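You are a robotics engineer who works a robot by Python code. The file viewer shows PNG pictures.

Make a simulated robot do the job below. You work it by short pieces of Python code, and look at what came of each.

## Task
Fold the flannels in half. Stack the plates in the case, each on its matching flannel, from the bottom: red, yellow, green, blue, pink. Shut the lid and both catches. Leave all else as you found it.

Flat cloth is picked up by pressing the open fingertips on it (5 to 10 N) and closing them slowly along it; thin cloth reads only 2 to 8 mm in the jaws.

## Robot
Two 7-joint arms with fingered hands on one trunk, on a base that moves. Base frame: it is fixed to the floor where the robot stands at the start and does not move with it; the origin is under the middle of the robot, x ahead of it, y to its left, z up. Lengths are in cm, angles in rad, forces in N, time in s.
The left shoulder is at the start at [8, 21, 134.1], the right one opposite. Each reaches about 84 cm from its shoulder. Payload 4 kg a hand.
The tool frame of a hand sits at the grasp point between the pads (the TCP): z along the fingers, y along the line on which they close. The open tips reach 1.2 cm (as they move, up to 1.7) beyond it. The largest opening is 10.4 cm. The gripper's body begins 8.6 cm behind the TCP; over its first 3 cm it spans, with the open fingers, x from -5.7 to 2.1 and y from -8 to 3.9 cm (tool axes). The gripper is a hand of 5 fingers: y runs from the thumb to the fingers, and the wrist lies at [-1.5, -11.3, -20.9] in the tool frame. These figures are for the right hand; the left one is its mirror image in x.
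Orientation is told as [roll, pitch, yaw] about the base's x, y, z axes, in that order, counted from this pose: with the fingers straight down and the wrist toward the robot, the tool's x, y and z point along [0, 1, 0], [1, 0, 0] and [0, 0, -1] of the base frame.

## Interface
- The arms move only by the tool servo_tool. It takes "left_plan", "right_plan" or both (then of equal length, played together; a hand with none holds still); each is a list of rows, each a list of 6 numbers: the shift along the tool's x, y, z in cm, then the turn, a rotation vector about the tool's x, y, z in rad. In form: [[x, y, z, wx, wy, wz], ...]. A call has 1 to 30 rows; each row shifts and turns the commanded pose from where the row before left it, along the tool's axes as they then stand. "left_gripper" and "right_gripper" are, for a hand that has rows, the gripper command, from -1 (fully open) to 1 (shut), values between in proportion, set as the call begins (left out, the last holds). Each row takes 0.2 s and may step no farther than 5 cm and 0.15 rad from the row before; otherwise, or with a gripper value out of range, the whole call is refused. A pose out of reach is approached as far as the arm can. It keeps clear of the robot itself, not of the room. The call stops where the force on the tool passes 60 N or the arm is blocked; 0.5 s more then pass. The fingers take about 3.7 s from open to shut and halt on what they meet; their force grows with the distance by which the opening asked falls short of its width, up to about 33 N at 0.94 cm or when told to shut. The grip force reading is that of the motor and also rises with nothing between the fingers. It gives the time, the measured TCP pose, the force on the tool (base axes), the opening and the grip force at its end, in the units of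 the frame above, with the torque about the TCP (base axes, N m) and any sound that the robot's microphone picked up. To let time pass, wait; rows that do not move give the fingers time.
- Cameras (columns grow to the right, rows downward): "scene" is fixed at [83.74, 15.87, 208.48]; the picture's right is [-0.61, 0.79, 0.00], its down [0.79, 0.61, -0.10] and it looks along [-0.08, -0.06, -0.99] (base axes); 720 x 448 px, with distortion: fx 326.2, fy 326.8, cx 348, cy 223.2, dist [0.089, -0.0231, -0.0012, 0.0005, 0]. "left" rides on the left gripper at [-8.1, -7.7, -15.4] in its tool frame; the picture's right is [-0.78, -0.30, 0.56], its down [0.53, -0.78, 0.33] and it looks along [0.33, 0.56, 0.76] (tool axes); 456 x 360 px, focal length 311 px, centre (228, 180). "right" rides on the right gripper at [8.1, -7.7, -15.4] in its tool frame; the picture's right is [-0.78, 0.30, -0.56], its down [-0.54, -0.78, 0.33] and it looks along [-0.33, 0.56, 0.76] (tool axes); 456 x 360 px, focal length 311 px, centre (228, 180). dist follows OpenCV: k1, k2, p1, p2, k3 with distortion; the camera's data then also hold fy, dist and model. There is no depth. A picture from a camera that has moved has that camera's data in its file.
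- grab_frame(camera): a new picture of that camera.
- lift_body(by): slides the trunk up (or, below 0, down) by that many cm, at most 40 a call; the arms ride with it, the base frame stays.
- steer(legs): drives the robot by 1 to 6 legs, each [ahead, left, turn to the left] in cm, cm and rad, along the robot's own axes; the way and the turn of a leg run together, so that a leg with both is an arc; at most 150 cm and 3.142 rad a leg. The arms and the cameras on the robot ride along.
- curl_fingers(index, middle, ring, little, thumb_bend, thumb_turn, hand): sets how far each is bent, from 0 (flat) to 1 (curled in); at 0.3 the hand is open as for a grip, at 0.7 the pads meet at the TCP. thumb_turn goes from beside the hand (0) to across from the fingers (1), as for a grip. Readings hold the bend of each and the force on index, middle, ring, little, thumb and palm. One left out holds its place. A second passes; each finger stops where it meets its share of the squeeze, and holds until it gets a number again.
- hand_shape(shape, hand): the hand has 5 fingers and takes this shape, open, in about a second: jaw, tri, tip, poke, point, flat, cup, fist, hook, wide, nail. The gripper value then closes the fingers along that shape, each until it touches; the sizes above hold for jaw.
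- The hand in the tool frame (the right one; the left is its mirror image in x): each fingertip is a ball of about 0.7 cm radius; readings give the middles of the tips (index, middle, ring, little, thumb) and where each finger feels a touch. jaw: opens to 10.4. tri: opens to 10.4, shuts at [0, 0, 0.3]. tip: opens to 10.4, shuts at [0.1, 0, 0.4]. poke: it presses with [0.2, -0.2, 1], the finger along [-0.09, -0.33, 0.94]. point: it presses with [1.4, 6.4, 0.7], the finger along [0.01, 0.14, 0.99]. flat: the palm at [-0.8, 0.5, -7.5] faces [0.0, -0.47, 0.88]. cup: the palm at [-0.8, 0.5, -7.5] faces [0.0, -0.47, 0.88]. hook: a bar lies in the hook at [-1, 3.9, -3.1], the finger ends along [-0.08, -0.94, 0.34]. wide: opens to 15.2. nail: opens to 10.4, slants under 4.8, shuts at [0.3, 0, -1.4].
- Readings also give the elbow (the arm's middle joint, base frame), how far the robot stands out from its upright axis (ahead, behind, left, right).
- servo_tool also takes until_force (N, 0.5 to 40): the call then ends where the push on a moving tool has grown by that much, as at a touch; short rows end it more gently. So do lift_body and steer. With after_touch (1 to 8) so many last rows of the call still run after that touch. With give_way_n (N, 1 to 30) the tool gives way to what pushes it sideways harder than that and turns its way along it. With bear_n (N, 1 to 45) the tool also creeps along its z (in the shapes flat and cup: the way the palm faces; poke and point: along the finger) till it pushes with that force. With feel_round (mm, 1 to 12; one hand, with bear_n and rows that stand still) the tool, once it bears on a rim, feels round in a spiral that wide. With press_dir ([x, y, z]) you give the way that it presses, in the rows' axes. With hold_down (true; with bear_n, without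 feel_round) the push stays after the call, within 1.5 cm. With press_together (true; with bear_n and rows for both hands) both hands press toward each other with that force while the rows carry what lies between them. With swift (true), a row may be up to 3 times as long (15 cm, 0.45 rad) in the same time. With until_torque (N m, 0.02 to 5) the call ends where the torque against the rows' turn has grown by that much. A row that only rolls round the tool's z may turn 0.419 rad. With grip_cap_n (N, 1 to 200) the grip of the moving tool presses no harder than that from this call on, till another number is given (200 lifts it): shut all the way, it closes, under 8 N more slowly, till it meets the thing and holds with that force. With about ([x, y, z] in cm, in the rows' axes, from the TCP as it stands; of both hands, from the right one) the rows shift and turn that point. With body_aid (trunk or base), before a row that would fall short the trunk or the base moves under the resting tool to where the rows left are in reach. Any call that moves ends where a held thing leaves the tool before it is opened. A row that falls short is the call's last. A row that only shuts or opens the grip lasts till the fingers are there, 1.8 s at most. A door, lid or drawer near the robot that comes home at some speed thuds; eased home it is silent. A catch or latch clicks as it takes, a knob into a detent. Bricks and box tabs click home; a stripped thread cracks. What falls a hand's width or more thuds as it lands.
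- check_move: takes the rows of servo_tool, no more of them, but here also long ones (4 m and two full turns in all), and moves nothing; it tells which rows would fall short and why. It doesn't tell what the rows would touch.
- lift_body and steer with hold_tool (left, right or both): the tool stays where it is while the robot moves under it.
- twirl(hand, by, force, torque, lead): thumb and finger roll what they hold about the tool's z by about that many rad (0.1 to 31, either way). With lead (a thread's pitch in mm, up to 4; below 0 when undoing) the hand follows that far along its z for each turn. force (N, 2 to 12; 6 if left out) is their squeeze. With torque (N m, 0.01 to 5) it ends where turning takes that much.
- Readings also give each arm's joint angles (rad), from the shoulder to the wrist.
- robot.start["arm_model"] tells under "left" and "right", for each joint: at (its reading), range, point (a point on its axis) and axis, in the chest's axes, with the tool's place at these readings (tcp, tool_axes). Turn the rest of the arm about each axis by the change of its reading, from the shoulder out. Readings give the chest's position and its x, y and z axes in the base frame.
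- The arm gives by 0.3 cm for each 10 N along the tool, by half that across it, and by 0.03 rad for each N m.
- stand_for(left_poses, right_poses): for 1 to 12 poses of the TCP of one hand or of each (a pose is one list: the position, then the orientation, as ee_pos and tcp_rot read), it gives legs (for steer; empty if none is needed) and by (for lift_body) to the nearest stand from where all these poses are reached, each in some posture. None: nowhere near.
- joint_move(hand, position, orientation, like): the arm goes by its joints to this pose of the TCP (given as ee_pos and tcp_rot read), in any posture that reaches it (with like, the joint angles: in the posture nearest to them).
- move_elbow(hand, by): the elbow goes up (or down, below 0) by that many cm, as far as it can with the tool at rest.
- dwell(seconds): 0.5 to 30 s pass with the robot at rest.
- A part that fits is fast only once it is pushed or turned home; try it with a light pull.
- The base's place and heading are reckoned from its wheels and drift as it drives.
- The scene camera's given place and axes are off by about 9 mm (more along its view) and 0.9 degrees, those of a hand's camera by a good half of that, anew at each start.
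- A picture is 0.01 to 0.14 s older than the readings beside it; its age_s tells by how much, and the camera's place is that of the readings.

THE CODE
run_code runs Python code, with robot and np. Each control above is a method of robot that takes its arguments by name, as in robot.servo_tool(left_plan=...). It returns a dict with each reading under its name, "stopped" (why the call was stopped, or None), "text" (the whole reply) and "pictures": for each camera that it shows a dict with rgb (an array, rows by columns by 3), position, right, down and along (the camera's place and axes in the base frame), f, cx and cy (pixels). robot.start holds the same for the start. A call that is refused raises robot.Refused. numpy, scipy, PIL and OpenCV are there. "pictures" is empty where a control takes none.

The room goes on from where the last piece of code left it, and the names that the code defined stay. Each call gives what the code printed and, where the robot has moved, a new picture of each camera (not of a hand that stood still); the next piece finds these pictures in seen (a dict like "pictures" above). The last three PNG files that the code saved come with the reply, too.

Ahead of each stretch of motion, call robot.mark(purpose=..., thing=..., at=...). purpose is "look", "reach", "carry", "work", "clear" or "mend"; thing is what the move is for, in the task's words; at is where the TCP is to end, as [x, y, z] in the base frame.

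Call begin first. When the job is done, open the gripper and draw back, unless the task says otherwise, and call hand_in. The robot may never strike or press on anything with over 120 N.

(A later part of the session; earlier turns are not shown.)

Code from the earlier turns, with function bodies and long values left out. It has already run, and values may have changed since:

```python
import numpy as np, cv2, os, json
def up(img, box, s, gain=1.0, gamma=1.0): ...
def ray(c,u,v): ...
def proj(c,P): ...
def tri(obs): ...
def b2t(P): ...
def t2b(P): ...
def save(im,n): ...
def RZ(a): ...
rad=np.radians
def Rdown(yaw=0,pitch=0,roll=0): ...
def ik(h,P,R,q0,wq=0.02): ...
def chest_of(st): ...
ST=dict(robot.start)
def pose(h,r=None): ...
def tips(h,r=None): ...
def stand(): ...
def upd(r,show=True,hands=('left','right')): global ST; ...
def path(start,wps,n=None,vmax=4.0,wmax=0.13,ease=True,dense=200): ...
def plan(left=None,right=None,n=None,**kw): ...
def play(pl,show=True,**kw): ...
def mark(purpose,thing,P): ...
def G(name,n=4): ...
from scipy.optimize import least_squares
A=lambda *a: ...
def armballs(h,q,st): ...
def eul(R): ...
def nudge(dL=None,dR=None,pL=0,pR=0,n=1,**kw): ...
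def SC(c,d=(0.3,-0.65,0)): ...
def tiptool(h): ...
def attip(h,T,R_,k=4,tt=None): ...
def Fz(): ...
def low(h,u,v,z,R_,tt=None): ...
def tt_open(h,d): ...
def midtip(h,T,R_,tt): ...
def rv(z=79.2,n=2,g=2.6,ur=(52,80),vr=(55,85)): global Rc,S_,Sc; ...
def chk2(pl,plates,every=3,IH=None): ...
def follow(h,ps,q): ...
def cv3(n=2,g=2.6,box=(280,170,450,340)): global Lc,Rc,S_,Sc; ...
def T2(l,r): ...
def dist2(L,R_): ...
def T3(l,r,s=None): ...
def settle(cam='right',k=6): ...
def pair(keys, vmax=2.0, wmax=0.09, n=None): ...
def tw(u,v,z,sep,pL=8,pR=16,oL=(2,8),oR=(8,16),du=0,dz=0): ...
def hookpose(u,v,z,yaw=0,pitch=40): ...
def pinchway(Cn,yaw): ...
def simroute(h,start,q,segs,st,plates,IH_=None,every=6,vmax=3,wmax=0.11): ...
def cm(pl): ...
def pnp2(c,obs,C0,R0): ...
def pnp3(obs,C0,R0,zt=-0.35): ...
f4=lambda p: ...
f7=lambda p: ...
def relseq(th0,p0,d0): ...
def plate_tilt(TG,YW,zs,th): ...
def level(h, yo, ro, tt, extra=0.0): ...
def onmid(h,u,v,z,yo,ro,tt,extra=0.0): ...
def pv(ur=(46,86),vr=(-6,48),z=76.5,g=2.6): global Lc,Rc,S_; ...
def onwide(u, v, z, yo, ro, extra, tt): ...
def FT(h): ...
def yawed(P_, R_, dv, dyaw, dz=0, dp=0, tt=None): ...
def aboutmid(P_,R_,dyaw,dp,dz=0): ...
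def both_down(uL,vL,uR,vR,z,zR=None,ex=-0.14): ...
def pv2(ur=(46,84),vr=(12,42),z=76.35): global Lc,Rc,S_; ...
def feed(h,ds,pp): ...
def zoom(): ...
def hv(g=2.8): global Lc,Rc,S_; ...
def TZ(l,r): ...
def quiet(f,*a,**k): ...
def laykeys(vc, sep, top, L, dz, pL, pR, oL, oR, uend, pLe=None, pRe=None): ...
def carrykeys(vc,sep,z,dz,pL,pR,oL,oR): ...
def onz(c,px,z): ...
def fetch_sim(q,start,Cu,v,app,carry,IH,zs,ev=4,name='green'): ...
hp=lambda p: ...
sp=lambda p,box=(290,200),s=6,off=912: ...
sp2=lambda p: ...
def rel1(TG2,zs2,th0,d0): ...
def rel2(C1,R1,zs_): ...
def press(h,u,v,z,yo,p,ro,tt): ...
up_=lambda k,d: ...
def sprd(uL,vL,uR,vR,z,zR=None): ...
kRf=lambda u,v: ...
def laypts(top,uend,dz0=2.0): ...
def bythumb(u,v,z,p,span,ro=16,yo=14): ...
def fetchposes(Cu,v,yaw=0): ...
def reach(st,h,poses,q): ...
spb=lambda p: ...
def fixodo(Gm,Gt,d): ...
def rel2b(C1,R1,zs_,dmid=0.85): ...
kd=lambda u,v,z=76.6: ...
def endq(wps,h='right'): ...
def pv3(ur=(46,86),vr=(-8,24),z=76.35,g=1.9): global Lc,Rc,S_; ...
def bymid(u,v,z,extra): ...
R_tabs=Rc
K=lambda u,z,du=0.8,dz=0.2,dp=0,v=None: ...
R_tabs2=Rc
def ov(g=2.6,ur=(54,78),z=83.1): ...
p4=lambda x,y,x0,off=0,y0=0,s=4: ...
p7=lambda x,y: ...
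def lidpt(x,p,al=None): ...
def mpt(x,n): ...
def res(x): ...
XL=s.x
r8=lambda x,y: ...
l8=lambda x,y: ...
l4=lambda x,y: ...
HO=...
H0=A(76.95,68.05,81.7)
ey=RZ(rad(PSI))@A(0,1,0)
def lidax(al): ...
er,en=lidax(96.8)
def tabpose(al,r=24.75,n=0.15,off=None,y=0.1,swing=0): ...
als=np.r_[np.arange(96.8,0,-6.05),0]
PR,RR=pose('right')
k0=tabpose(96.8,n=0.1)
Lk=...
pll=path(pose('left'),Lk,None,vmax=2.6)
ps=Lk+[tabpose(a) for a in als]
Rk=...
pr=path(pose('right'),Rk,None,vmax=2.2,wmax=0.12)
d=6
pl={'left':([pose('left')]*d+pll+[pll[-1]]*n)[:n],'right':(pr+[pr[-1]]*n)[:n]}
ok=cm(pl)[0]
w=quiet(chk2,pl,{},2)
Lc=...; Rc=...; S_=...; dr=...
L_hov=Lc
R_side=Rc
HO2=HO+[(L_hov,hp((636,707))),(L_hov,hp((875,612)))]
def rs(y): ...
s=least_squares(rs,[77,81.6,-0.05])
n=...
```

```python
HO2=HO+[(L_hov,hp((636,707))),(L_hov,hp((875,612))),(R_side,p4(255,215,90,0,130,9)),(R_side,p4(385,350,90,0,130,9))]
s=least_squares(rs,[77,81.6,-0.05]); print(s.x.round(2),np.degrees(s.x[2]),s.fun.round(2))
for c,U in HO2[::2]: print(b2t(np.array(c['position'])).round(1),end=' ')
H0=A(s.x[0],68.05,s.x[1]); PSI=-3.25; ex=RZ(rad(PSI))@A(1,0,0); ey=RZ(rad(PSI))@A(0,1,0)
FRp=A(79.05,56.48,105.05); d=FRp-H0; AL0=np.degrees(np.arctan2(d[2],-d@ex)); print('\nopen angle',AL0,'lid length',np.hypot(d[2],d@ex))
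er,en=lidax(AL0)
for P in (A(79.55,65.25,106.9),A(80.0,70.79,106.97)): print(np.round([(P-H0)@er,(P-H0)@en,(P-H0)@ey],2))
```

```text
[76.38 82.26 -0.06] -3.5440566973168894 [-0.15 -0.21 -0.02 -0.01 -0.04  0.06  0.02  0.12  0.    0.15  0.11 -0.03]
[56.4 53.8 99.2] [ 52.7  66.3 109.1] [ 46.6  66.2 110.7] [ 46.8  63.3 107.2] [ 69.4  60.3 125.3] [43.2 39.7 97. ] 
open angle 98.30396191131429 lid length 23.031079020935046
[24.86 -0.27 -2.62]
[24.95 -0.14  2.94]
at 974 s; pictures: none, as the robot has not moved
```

```python
def tabpose(al,r=24.2,n=0.25,off=None,y=0.15):
    off=np.interp(al,[0,30,AL0],[-12,-5,13]) if off is None else off
    er,en=lidax(al); R_=Rdown(PSI,90-al+off)
    return (H0+er*r+en*n+ey*y-R_@A(0,0,0.37),R_)
k0=tabpose(AL0); print(k0[0],eul(k0[1]))
F0L=FT('left').copy()
r=play(plan(left=[up_(k0,(0.1,0,2)),k0],vmax=1.0),left_gripper=0.5,show=False); print(r['stopped'],FT('left')-F0L)
def lidc(al): 
    er,en=lidax(al); T=tips('left')[[0,1,4]]-H0; return np.round(np.c_[T@er,T@en,T@ey],2).tolist()
print(lidc(AL0))
if not r['stopped'] and np.abs(FT('left')-F0L)[:3].max()<6:
    r=nudge(dL=(0,0,0),n=6,left_gripper=1.0,grip_cap_n=12); print(FT('left')-F0L,lidc(AL0))
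Lc=G('left',3); save(up(Lc['rgb'],(100,120,400,360),3,2.4,0.75),'a.png')
```

```text
[ 80.09  67.99 106.54] [-3 -5  0]
None [ 2.37 -1.28  1.1   0.22  0.45  0.38]
[[24.57, 2.28, -0.71], [24.63, 2.3, 1.07], [23.77, -1.76, 0.18]]
t 978.7 stopped None stand [ 16.65  38.53   8.04 112.86]
  | left joints allow a turn about the tool's z of: [1.222, -1.745]
  | stops so far: 2, the hardest at 64 N
  left tcp [ 80.19  67.96 106.52] F [ 3.24 -3.41  1.  ] gap 0.32 ff [4.7, 6.2, 0.0, 0.1, 9.0, 0.1] el [ 48.26  71.22 103.  ] q [ 0.23  1.3  -0.28  1.16  0.43 -1.68 -0.03]
[ 4.01 -1.11  0.2   0.15  0.39  0.3 ] [[24.3, 1.06, -0.7], [24.33, 1.04, 0.93], [24.05, -0.6, 0.13]]
at 979 s; pictures: scene, left, a.png
```

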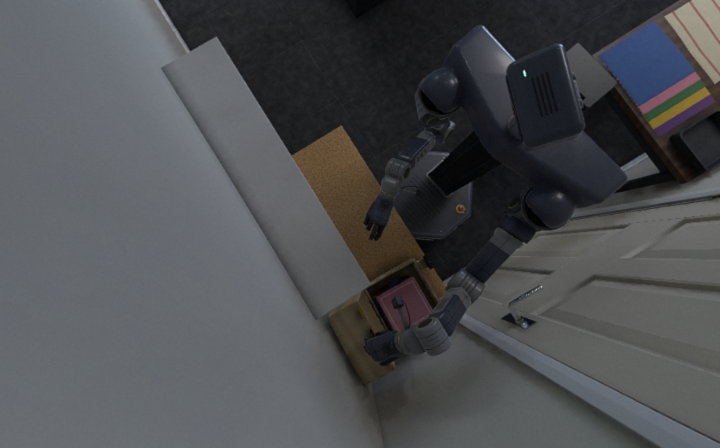

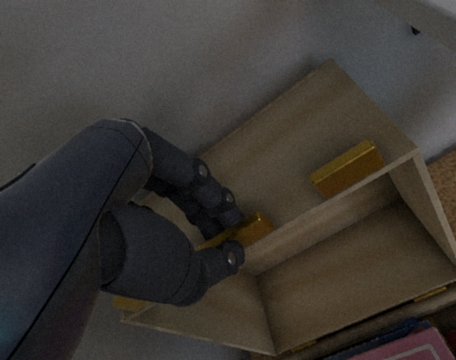

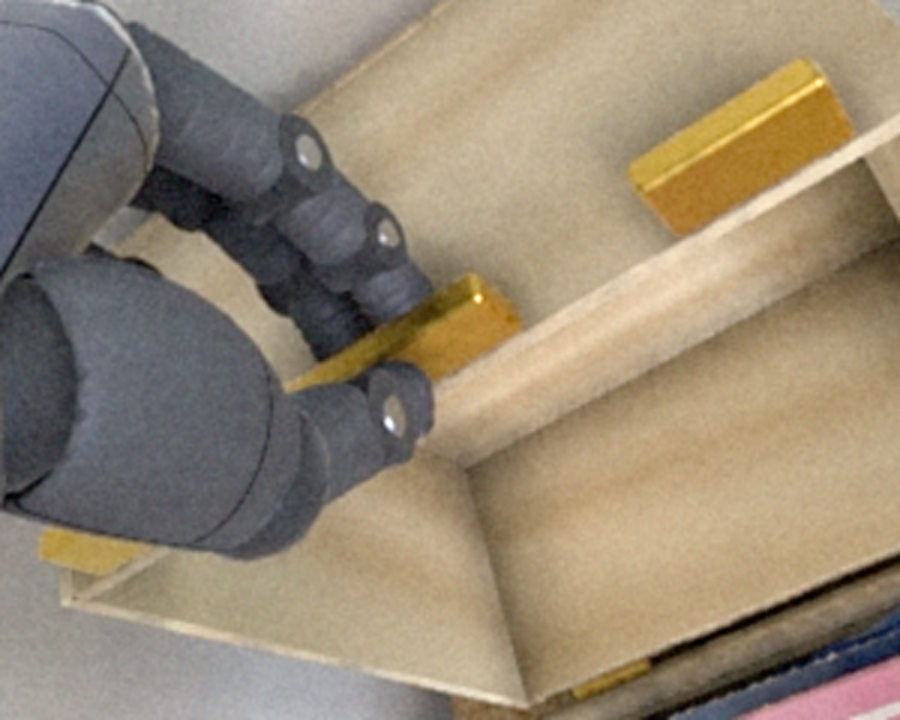

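```python
def arc(a0,a1,n,ease=(True,True),**kw):
    w=np.ones(n)
    if ease[0]: w[0]=0.35; w[1]=0.75
    if ease[1]: w[-1]=0.35; w[-2]=0.75
    return [tabpose(a0+(a1-a0)*s,**kw) for s in np.cumsum(w)/w.sum()]
def lidview(al):
    global Lc,Rc,S_
    Lc=G('left',2); Rc=G('right',2); S_=G('scene',3)
    er,en=lidax(al); X=[H0+er*r_+en*n_+ey*y_ for r_,n_,y_ in ((23.03,0,11.5),(23.03,0,-11.5),(23.03,10.73,11.5),(23.03,10.73,-11.5),(0,0,-11.5),(0,0,11.5),(0,10.73,-11.5),(24.9,-0.1,-2.6),(24.9,-0.1,-9.7))]
    X+=[H0-ex*23.03+ey*y_ for y_ in(11.5,-11.5)]
    X=np.array(X); ims=[]
    for c,s,box in ((Lc,2,(0,0,456,360)),(Rc,2,(0,0,456,360))):
        ok=(t2b(X)-np.array(c['position']))@np.array(c['along'])>2; ims.append(dr(c,s,box,X[ok]))
    save(np.hstack(ims),'a.png'); save(dr(SC(S_),6,(330,240,480,390),X),'b.png')
mark('work','lid',tabpose(0)[0])
pl={'left':arc(AL0,70,9)}; ok=cm(pl)[0]; print(ok)
r=play(pl); print(FT('left')-F0L,lidc(70)); lidview(70)
```

```text
every row is in reach
t 980.9 stopped None stand [ 16.65  38.53   8.04 112.78]
  | left joints allow a turn about the tool's z of: [2.967, -3.142]
  | stops so far: 2, the hardest at 64 N
  left tcp [ 68.16  68.64 105.3 ] F [ 4.62 -4.61 -2.7 ] gap 0.29 ff [4.2, 5.6, 0.1, 0.0, 9.5, 0.0] el [39.32 71.73 90.9 ] q [ 0.41  0.82 -0.21  1.98  0.48 -1.67 -0.03]
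[ 5.4  -2.32 -3.5   0.24  0.53  0.2 ] [[24.11, 0.88, -0.67], [24.14, 0.88, 0.92], [24.08, -0.92, 0.14]]
at 981 s; pictures: scene, left, a.png, b.png
```

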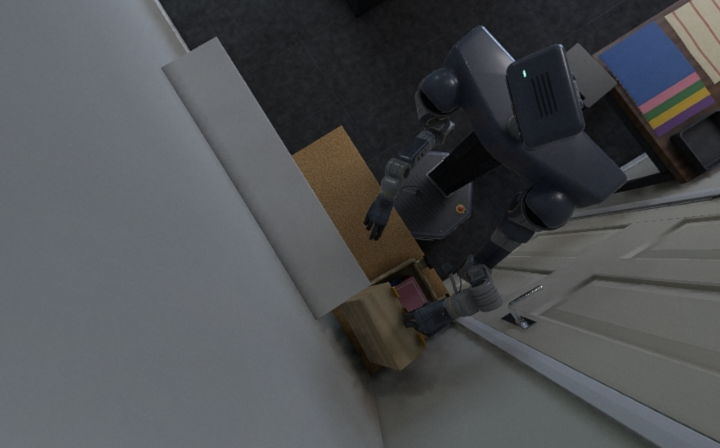

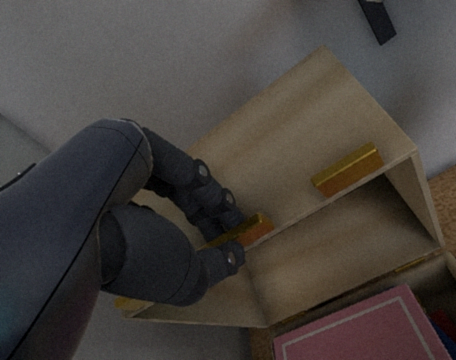

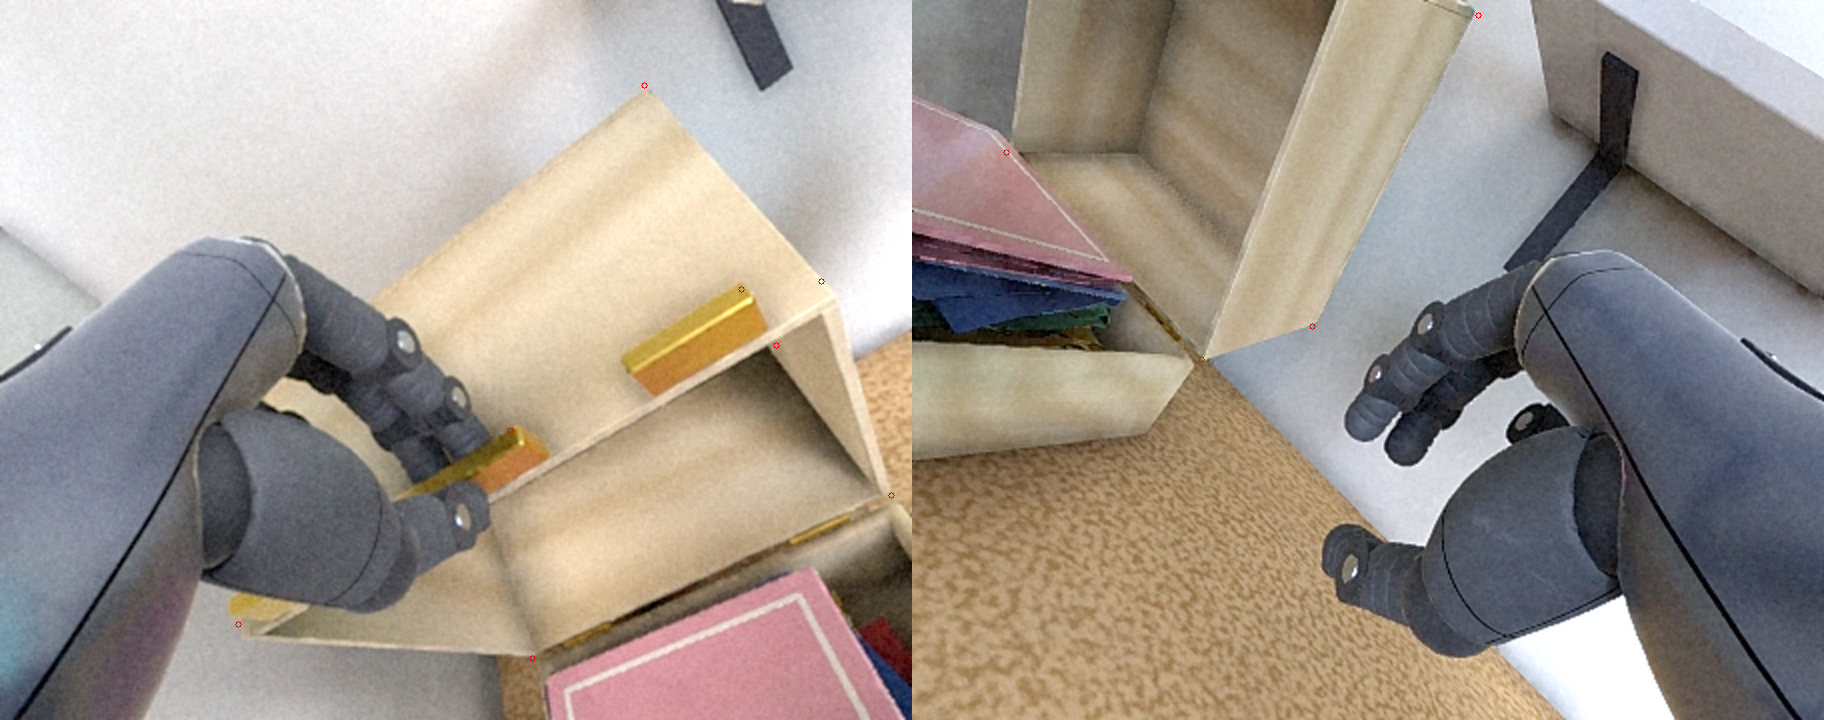

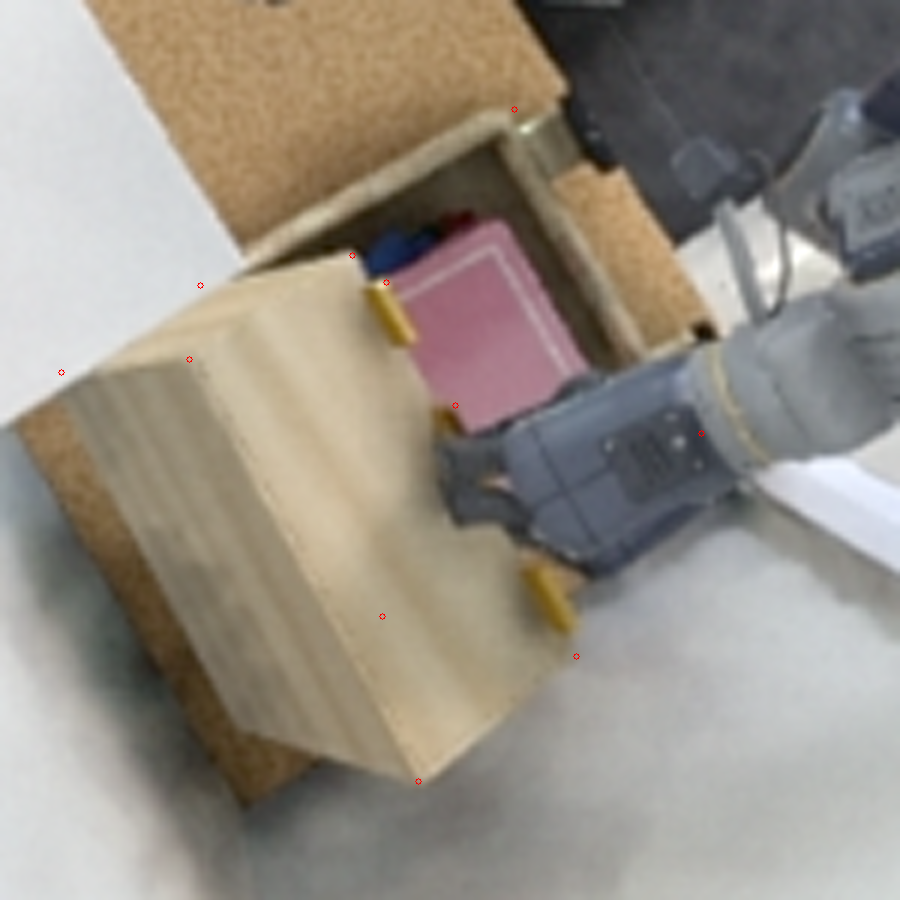

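```python
pl={'left':arc(70,30,12,r=24.1)}; ok=cm(pl)[0]; print(ok)
if ok.startswith('every'):
    r=play(pl); print(FT('left')-F0L,lidc(30)); lidview(30)
    print(cm({'left':arc(30,0,12,r=24.2)})[0])
```

```text
every row is in reach
t 983.6 stopped None stand [ 16.65  38.53   8.04 112.78]
  | left joints allow a turn about the tool's z of: [5.236, -0.175]
  | stops so far: 2, the hardest at 64 N
  left tcp [55.38 69.36 94.79] F [ 6.15 -4.7  -2.2 ] gap 0.25 ff [3.6, 5.7, 0.0, 0.0, 10.3, 0.0] el [13.46 51.5  85.4 ] q [ 0.68 -0.36  0.04  2.28  1.35 -0.93 -1.15]
[ 6.92 -2.41 -3.    0.02  0.45  0.37] [[24.07, 0.98, -0.78], [24.02, 0.99, 0.93], [24.29, -0.78, 0.13]]
every row is in reach
at 984 s; pictures: scene, left, a.png, b.png
```

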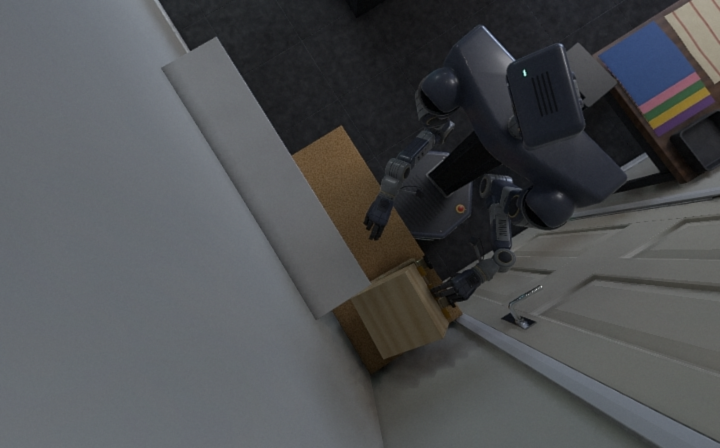

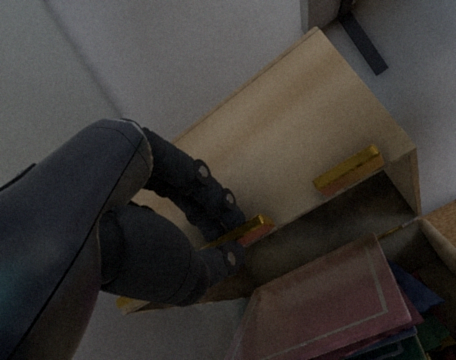

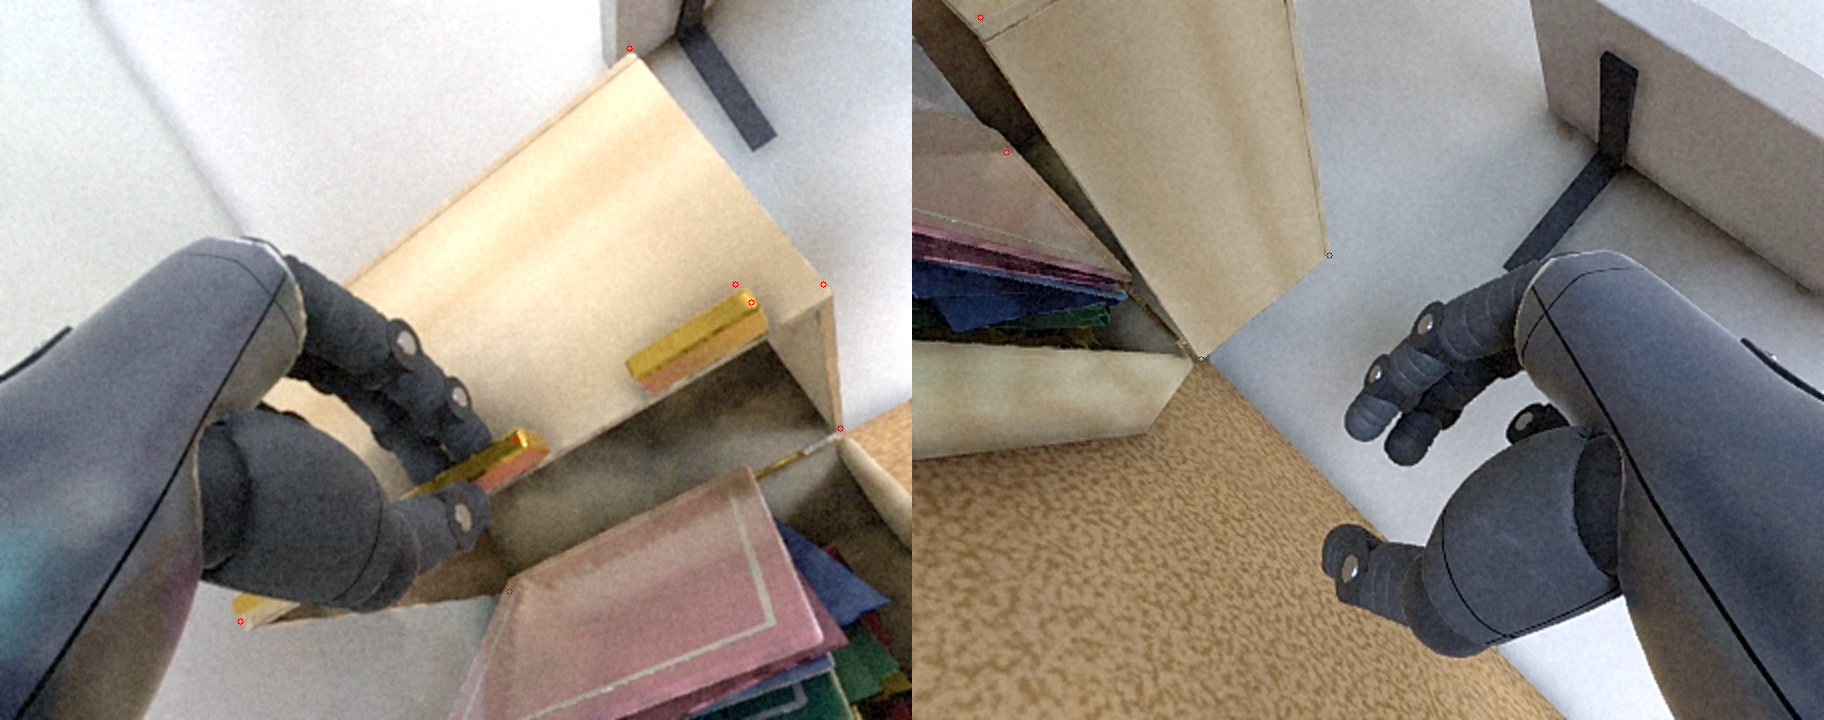

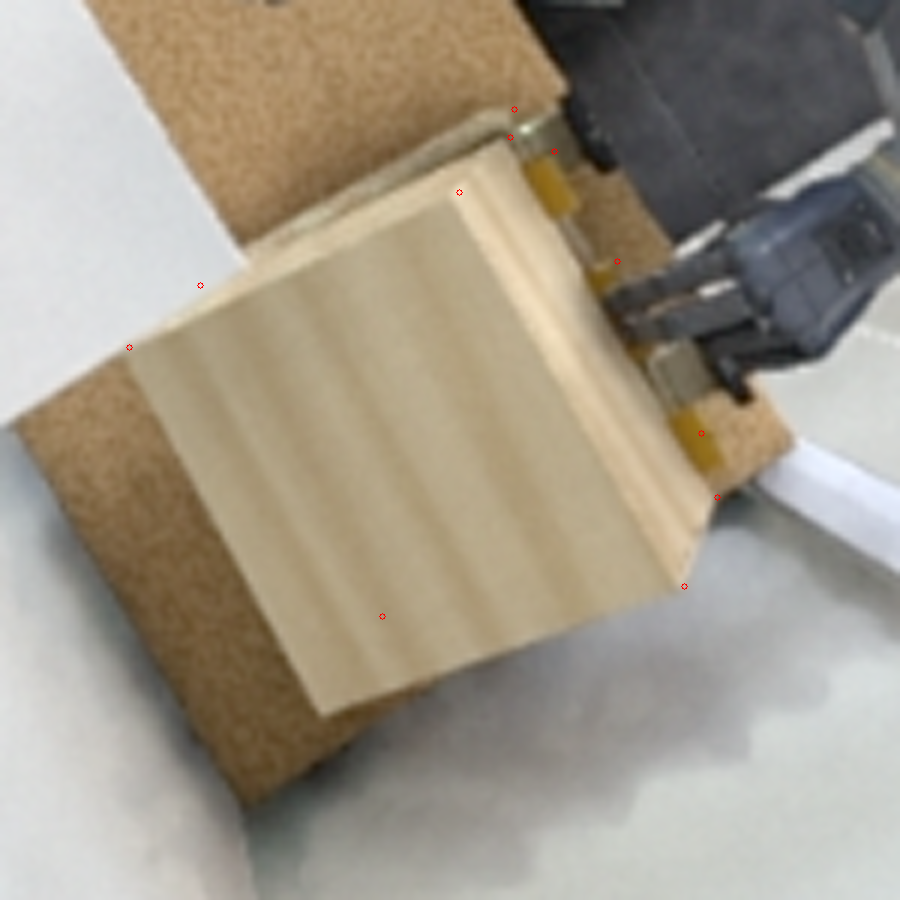

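```python
aa=[30-24*s for s in np.cumsum([.35,.75,1,1,1,1,1,1,.75,.35])/8.2]
pl={'left':[tabpose(a,r=np.interp(a,[20,30],[23.85,24.1]),off=np.interp(a,[0,30],[-9,-5])) for a in aa]}; ok=cm(pl)[0]; print(ok)
if ok.startswith('every'):
    r=play(pl); print(FT('left')-F0L,lidc(6)); lidview(6)
```

```text
every row is in reach
t 986.6 stopped None stand [ 16.65  38.53   8.04 112.86]
  | left joints allow a turn about the tool's z of: [1.92, -0.349]
  | stops so far: 2, the hardest at 64 N
  left tcp [52.16 69.52 85.13] F [-1.79 -2.13  1.3 ] gap 0.27 ff [4.0, 6.2, 0.0, 0.0, 11.8, 0.0] el [17.2  46.07 87.  ] q [ 1.13 -0.47 -0.13  1.7   2.02 -1.38 -2.02]
[-1.02  0.17  0.5  -0.14  0.52  0.16] [[23.99, 0.95, -0.82], [23.93, 0.96, 0.89], [24.28, -0.8, 0.11]]
at 987 s; pictures: scene, left, a.png, b.png
```

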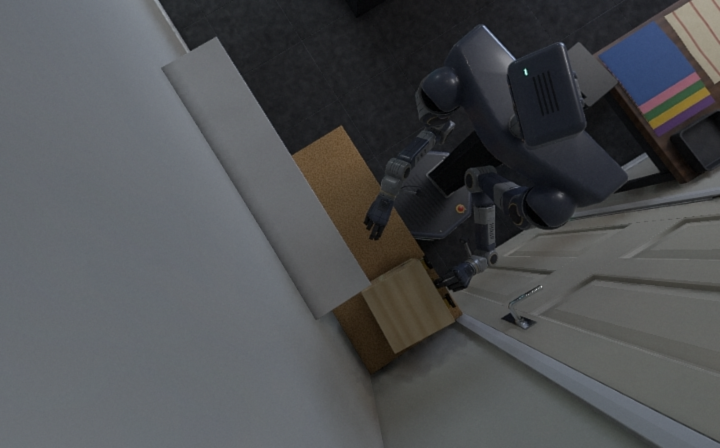

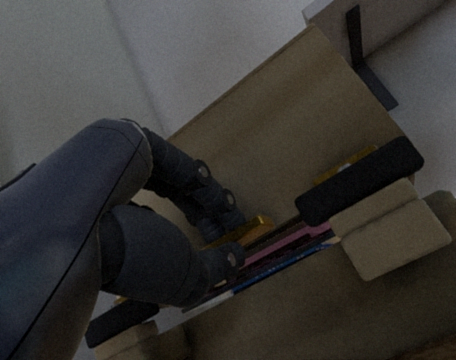

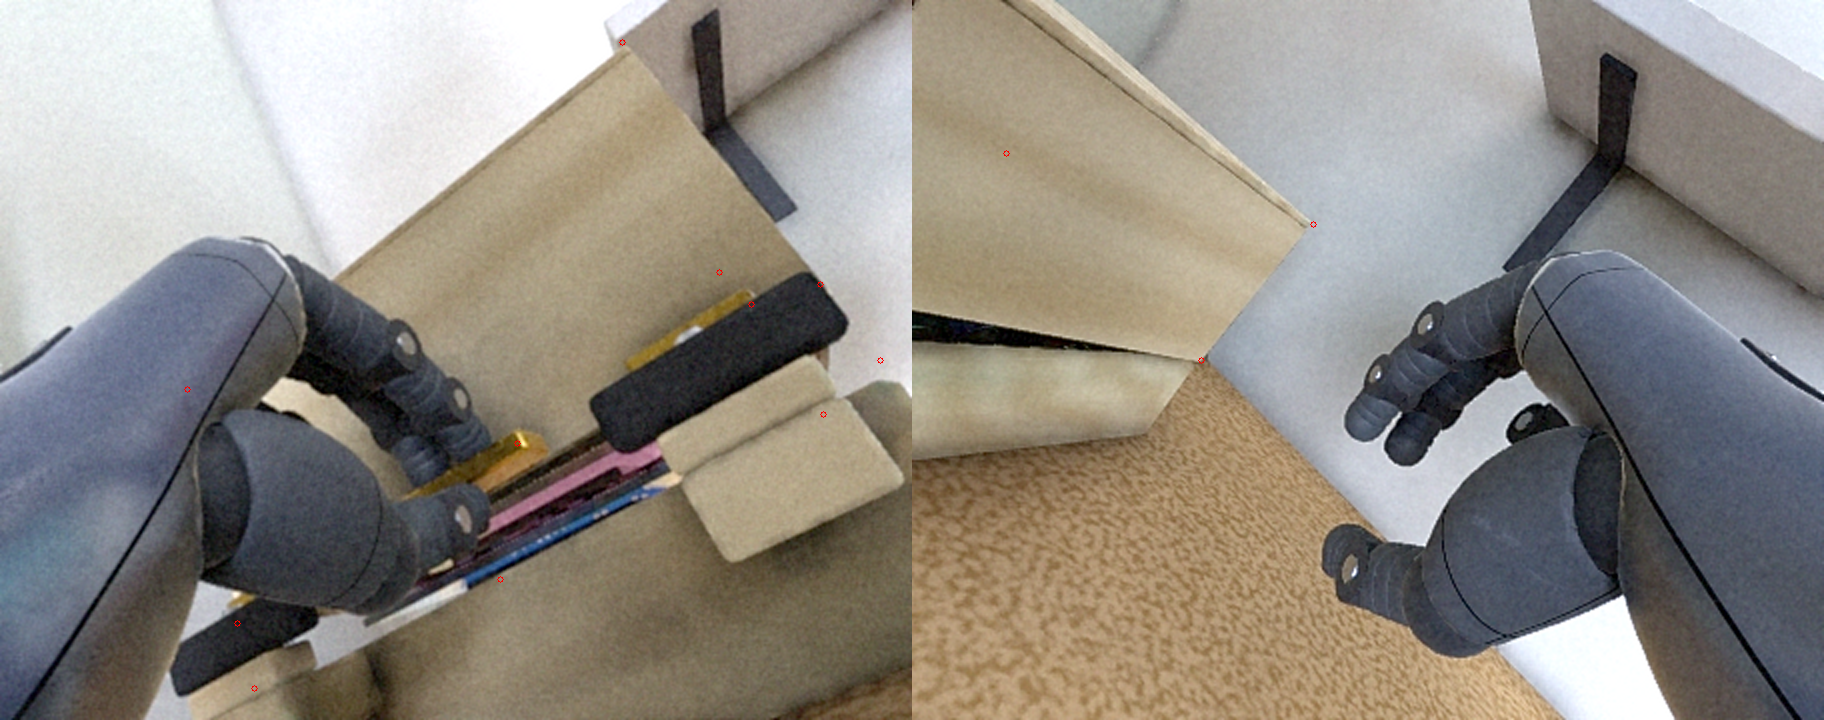

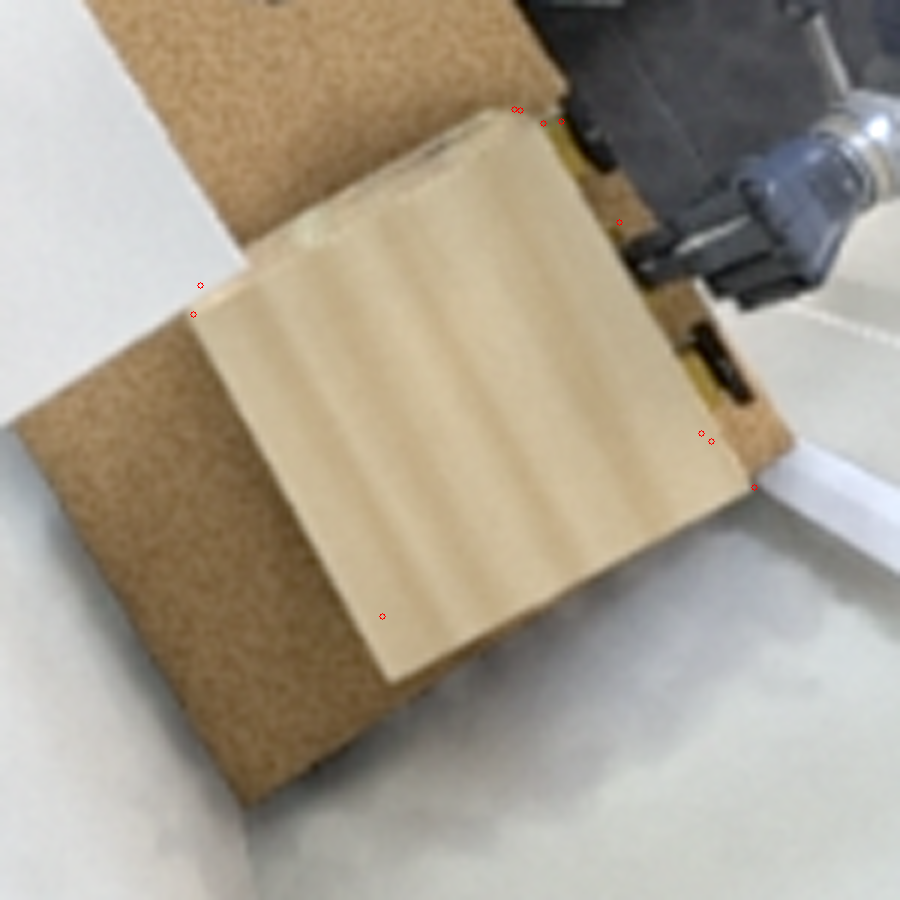

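```python
L_c6=Lc; F1=FT('left').copy()
P_,R_=pose('left')
pl={'left':[(P_+A(-0.1,0,-2.5)*s,R_) for s in (0.12,0.32,0.54,0.74,0.88,0.96,1.0)]}; ok=cm(pl)[0]; print(ok)
if ok.startswith('every'):
    r=play(pl); print(FT('left')-F1,lidc(0)); lidview(0)
```

```text
every row is in reach
t 988.2 stopped None stand [ 16.65  38.53   8.04 112.86]
  | left joints allow a turn about the tool's z of: [1.745, -0.698]
  | stops so far: 2, the hardest at 64 N
  left tcp [52.04 69.5  82.73] F [ 0.96 -2.1  -0.9 ] gap 0.4 ff [3.8, 7.4, 0.0, 0.0, 12.5, 0.0] el [17.43 46.58 86.6 ] q [ 1.13 -0.45 -0.12  1.61  2.03 -1.42 -2.09]
[ 2.75  0.03 -2.2   0.04 -0.42 -0.04] [[23.93, 1.08, -0.7], [23.81, 0.95, 0.95], [24.35, -0.75, 0.07]]
at 988 s; pictures: scene, left, a.png, b.png
```

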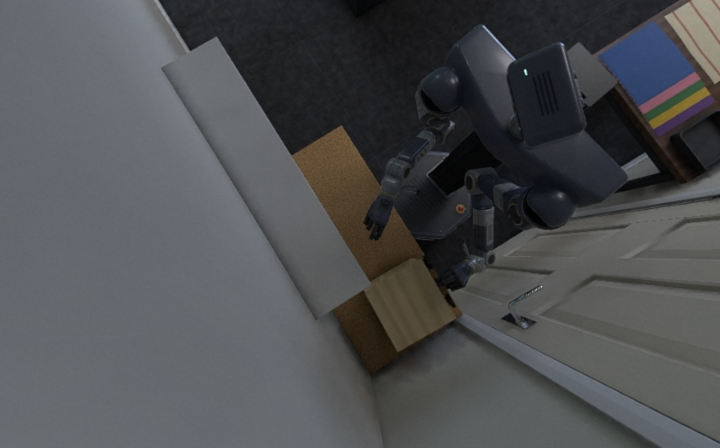

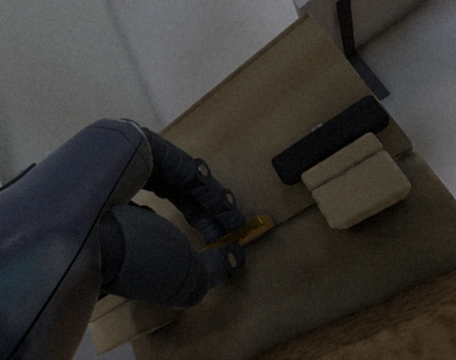

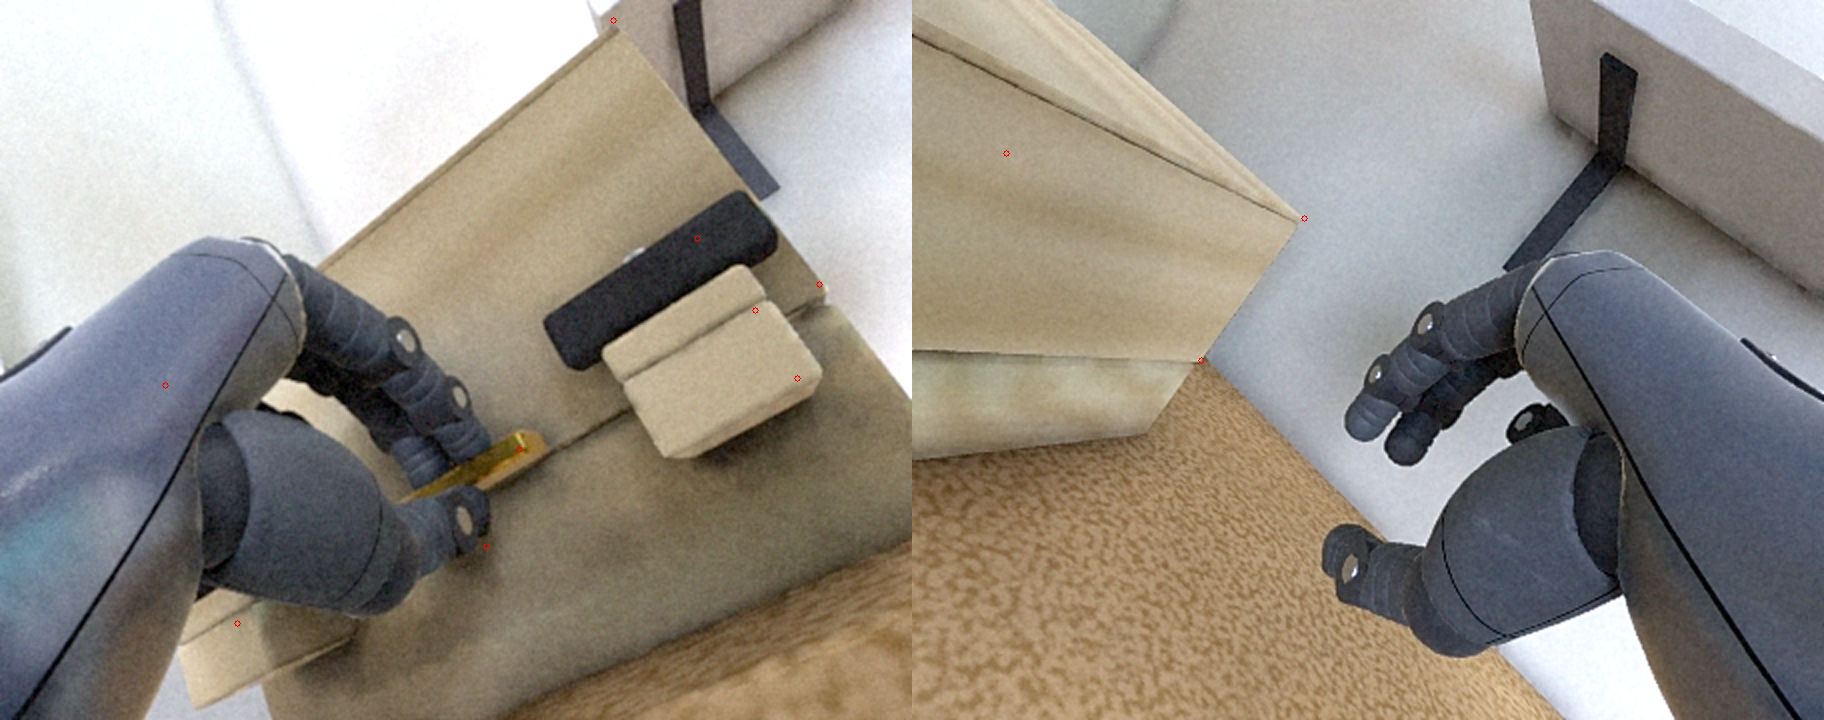

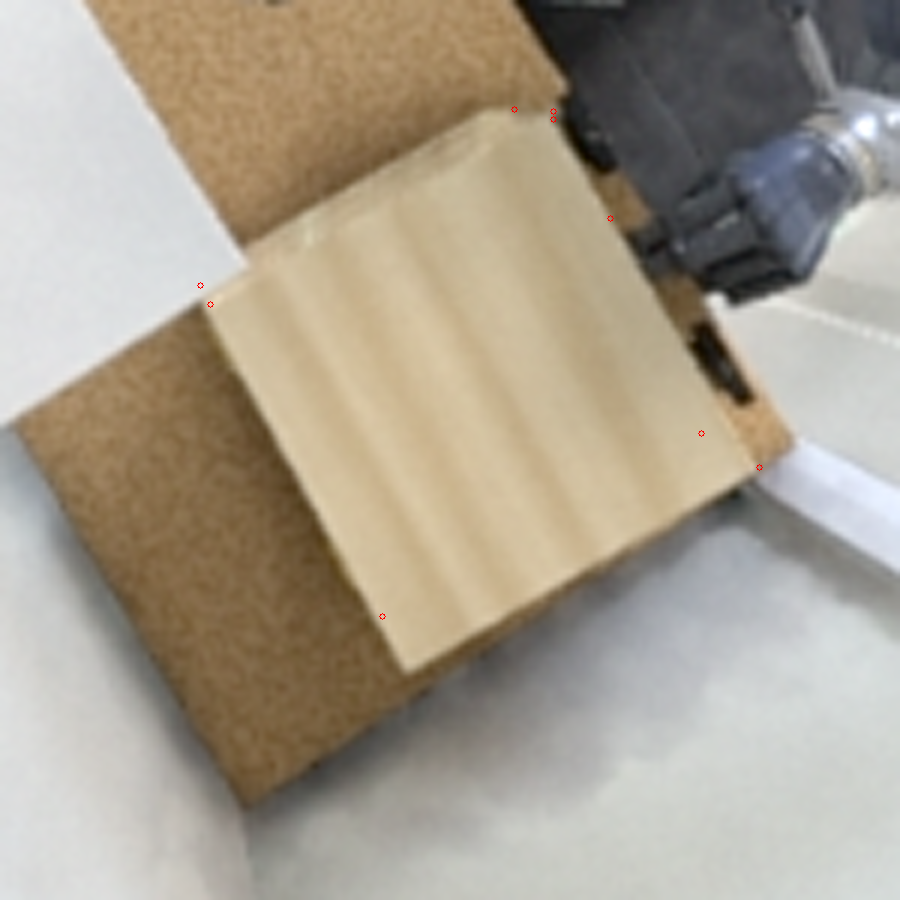

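```python
F2=FT('left').copy(); Rb=Rc
r=nudge(dL=(0,0,-0.3),n=2); print(FT('left')-F2,lidc(0))
Lc=G('left',3); Rc=G('right',3)
save(np.hstack([up(Lc['rgb'],(230,80,456,260),4,2.8,0.7),up(Rc['rgb'],(0,80,226,260),4,2.8,0.7)]),'a.png')
d=np.abs(cv2.GaussianBlur(Rc['rgb'].astype(np.float32),(0,0),1)-cv2.GaussianBlur(Rb['rgb'].astype(np.float32),(0,0),1)).max(2); print((d[:200,:200]>8).sum())
```

```text
t 988.8 stopped None stand [ 16.65  38.53   8.04 112.86]
  | left joints allow a turn about the tool's z of: [1.745, -0.698]
  | stops so far: 2, the hardest at 64 N
  left tcp [52.02 69.52 82.64] F [ 1.14 -1.4   3.7 ] gap 0.44 ff [5.0, 9.6, 0.1, 0.0, 10.7, 0.0] el [17.4  46.68 86.6 ] q [ 1.13 -0.44 -0.12  1.6   2.04 -1.43 -2.09]
[ 0.17  0.7   4.6   0.07 -0.19 -0.05] [[23.99, 1.01, -0.8], [23.92, 0.86, 0.98], [24.54, -0.72, 0.06]]
484
at 989 s; pictures: scene, a.png
```

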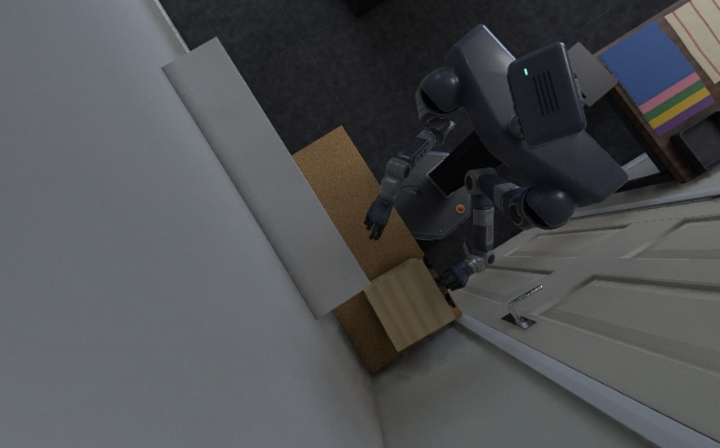

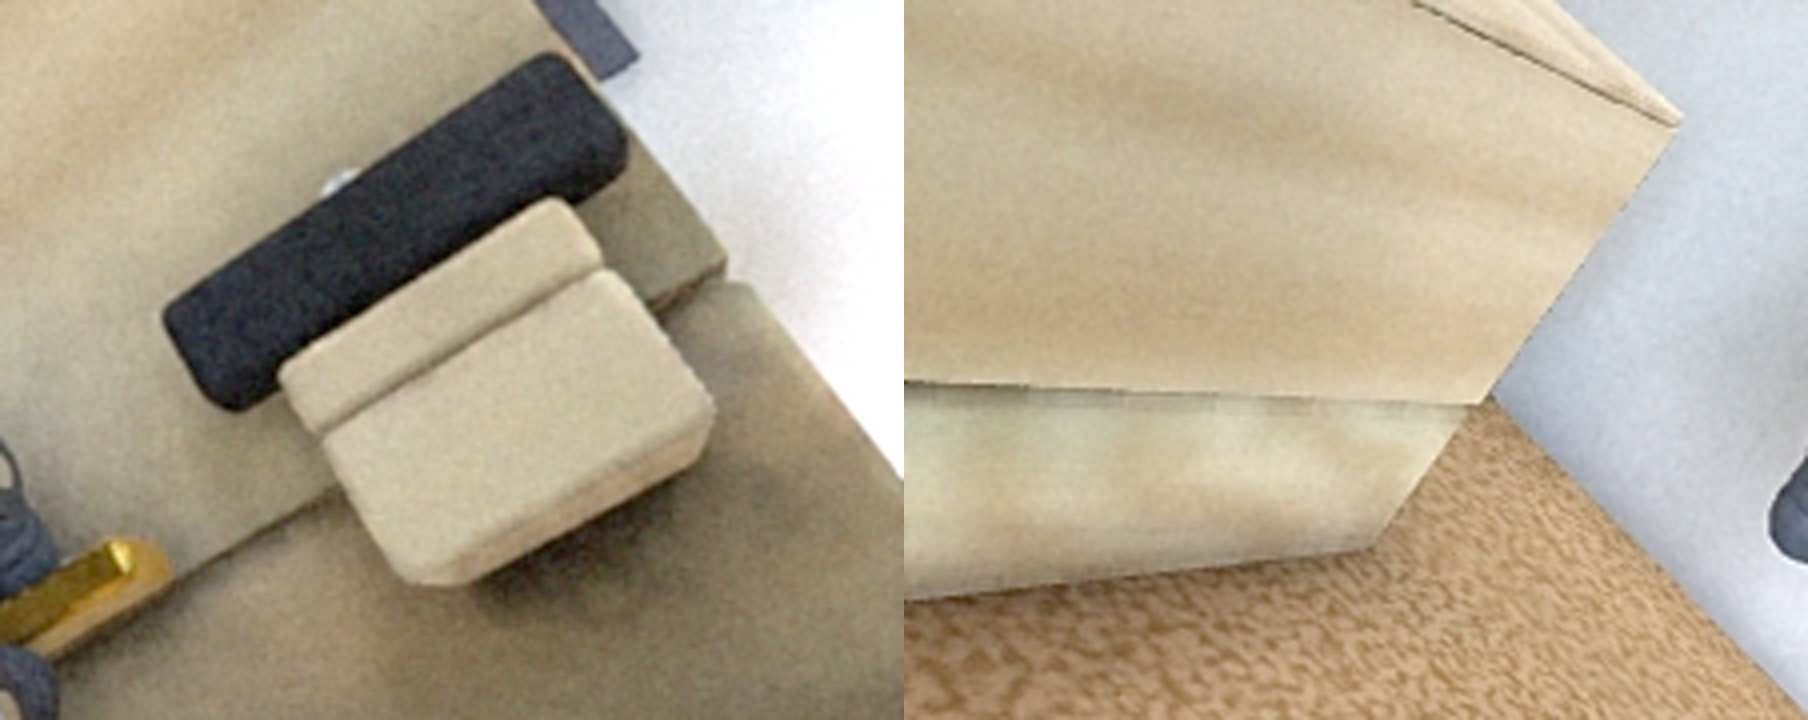

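```python
P_,R_=pose('left')
mark('clear','lid',A(45.5,73,87))
r=nudge(dL=(0,0,0.1),n=2,left_gripper=0.55,grip_cap_n=200,show=False)
ks=[(P_+A(-3.5,0.2,0.3),R_),(A(46,71.5,85.5),Rdown(0,70)),(A(45.5,74,87),Rdown(3,60))]
pl=plan(left=ks,vmax=1.5); ok=cm(pl)[0]; print(len(pl['left']),ok); w=chk2(pl,{},3)
if ok.startswith('every'):
    r=play(pl)
    upd(robot.hand_shape(shape='poke',hand='left'),True,('left',))
    print(np.round(tiptool('left'),2)); print(tips('left'))
    Lc=G('left',3); S_=G('scene',4); save(np.hstack([up(Lc['rgb'],(0,0,456,360),2,2.8,0.7),up(S_['rgb'],(390,220,510,340),6,2.6,0.75)]),'a.png')
```

```text
10 every row is in reach
 0  l [51.6 69.5 82.5] q[ 1.1 -0.4 -0.1  1.6  2.  -1.4 -2.1] 0.8 cF#11 | apart 15.4
 3  l [48.1 69.8 83.1] q[ 1.1 -0.5 -0.   1.7  2.  -1.5 -2. ] 3.5 k1#7 | apart 14.2
 6  l [45.9 71.7 85.7] q[ 1.1 -0.5  0.1  1.9  1.9 -1.5 -1.9] 3.4 k2#8 | apart 13.0
 9  l [45.5 74.  87. ] q[ 1.1 -0.5  0.2  2.   1.8 -1.4 -1.7] 3.3 k2#8 | apart 13.5
t 993.7 stopped None stand [ 16.65  38.53   8.04 112.86]
  | left joints allow a turn about the tool's z of: [1.222, -1.92]
  | stops so far: 2, the hardest at 64 N
  left tcp [45.62 74.03 87.01] F [ 4.84 -2.83  1.4 ] gap 2.43 ff [0.0, 0.0, 0.1, 0.1, 0.0, 0.1] el [17.12 44.55 87.9 ] q [ 1.12 -0.53  0.18  2.01  1.8  -1.38 -1.67]
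t 995.3 stopped None stand [ 16.65  38.53   8.04 112.85]
  | stops so far: 2, the hardest at 64 N
  left tcp [45.64 74.   86.99] F [ 4.01 -2.6   1.8 ] gap 0.0 ff [0.0, 0.0, 0.0, 0.0, 0.1, 0.0] el [17.16 44.45 87.9 ] q [ 1.12 -0.53  0.18  2.01  1.8  -1.38 -1.67]
[[-0.13  0.47  0.36]
 [ 0.89 -0.39 -4.08]
 [ 2.5  -0.69 -5.1 ]
 [ 3.84 -0.91 -5.71]
 [-1.07  0.1  -3.92]]
[[46.2  73.9  87.22]
 [41.87 74.69 88.69]
 [40.75 76.24 88.94]
 [40.04 77.55 89.05]
 [42.36 72.76 89.04]]
at 995 s; pictures: scene, left, a.png
```

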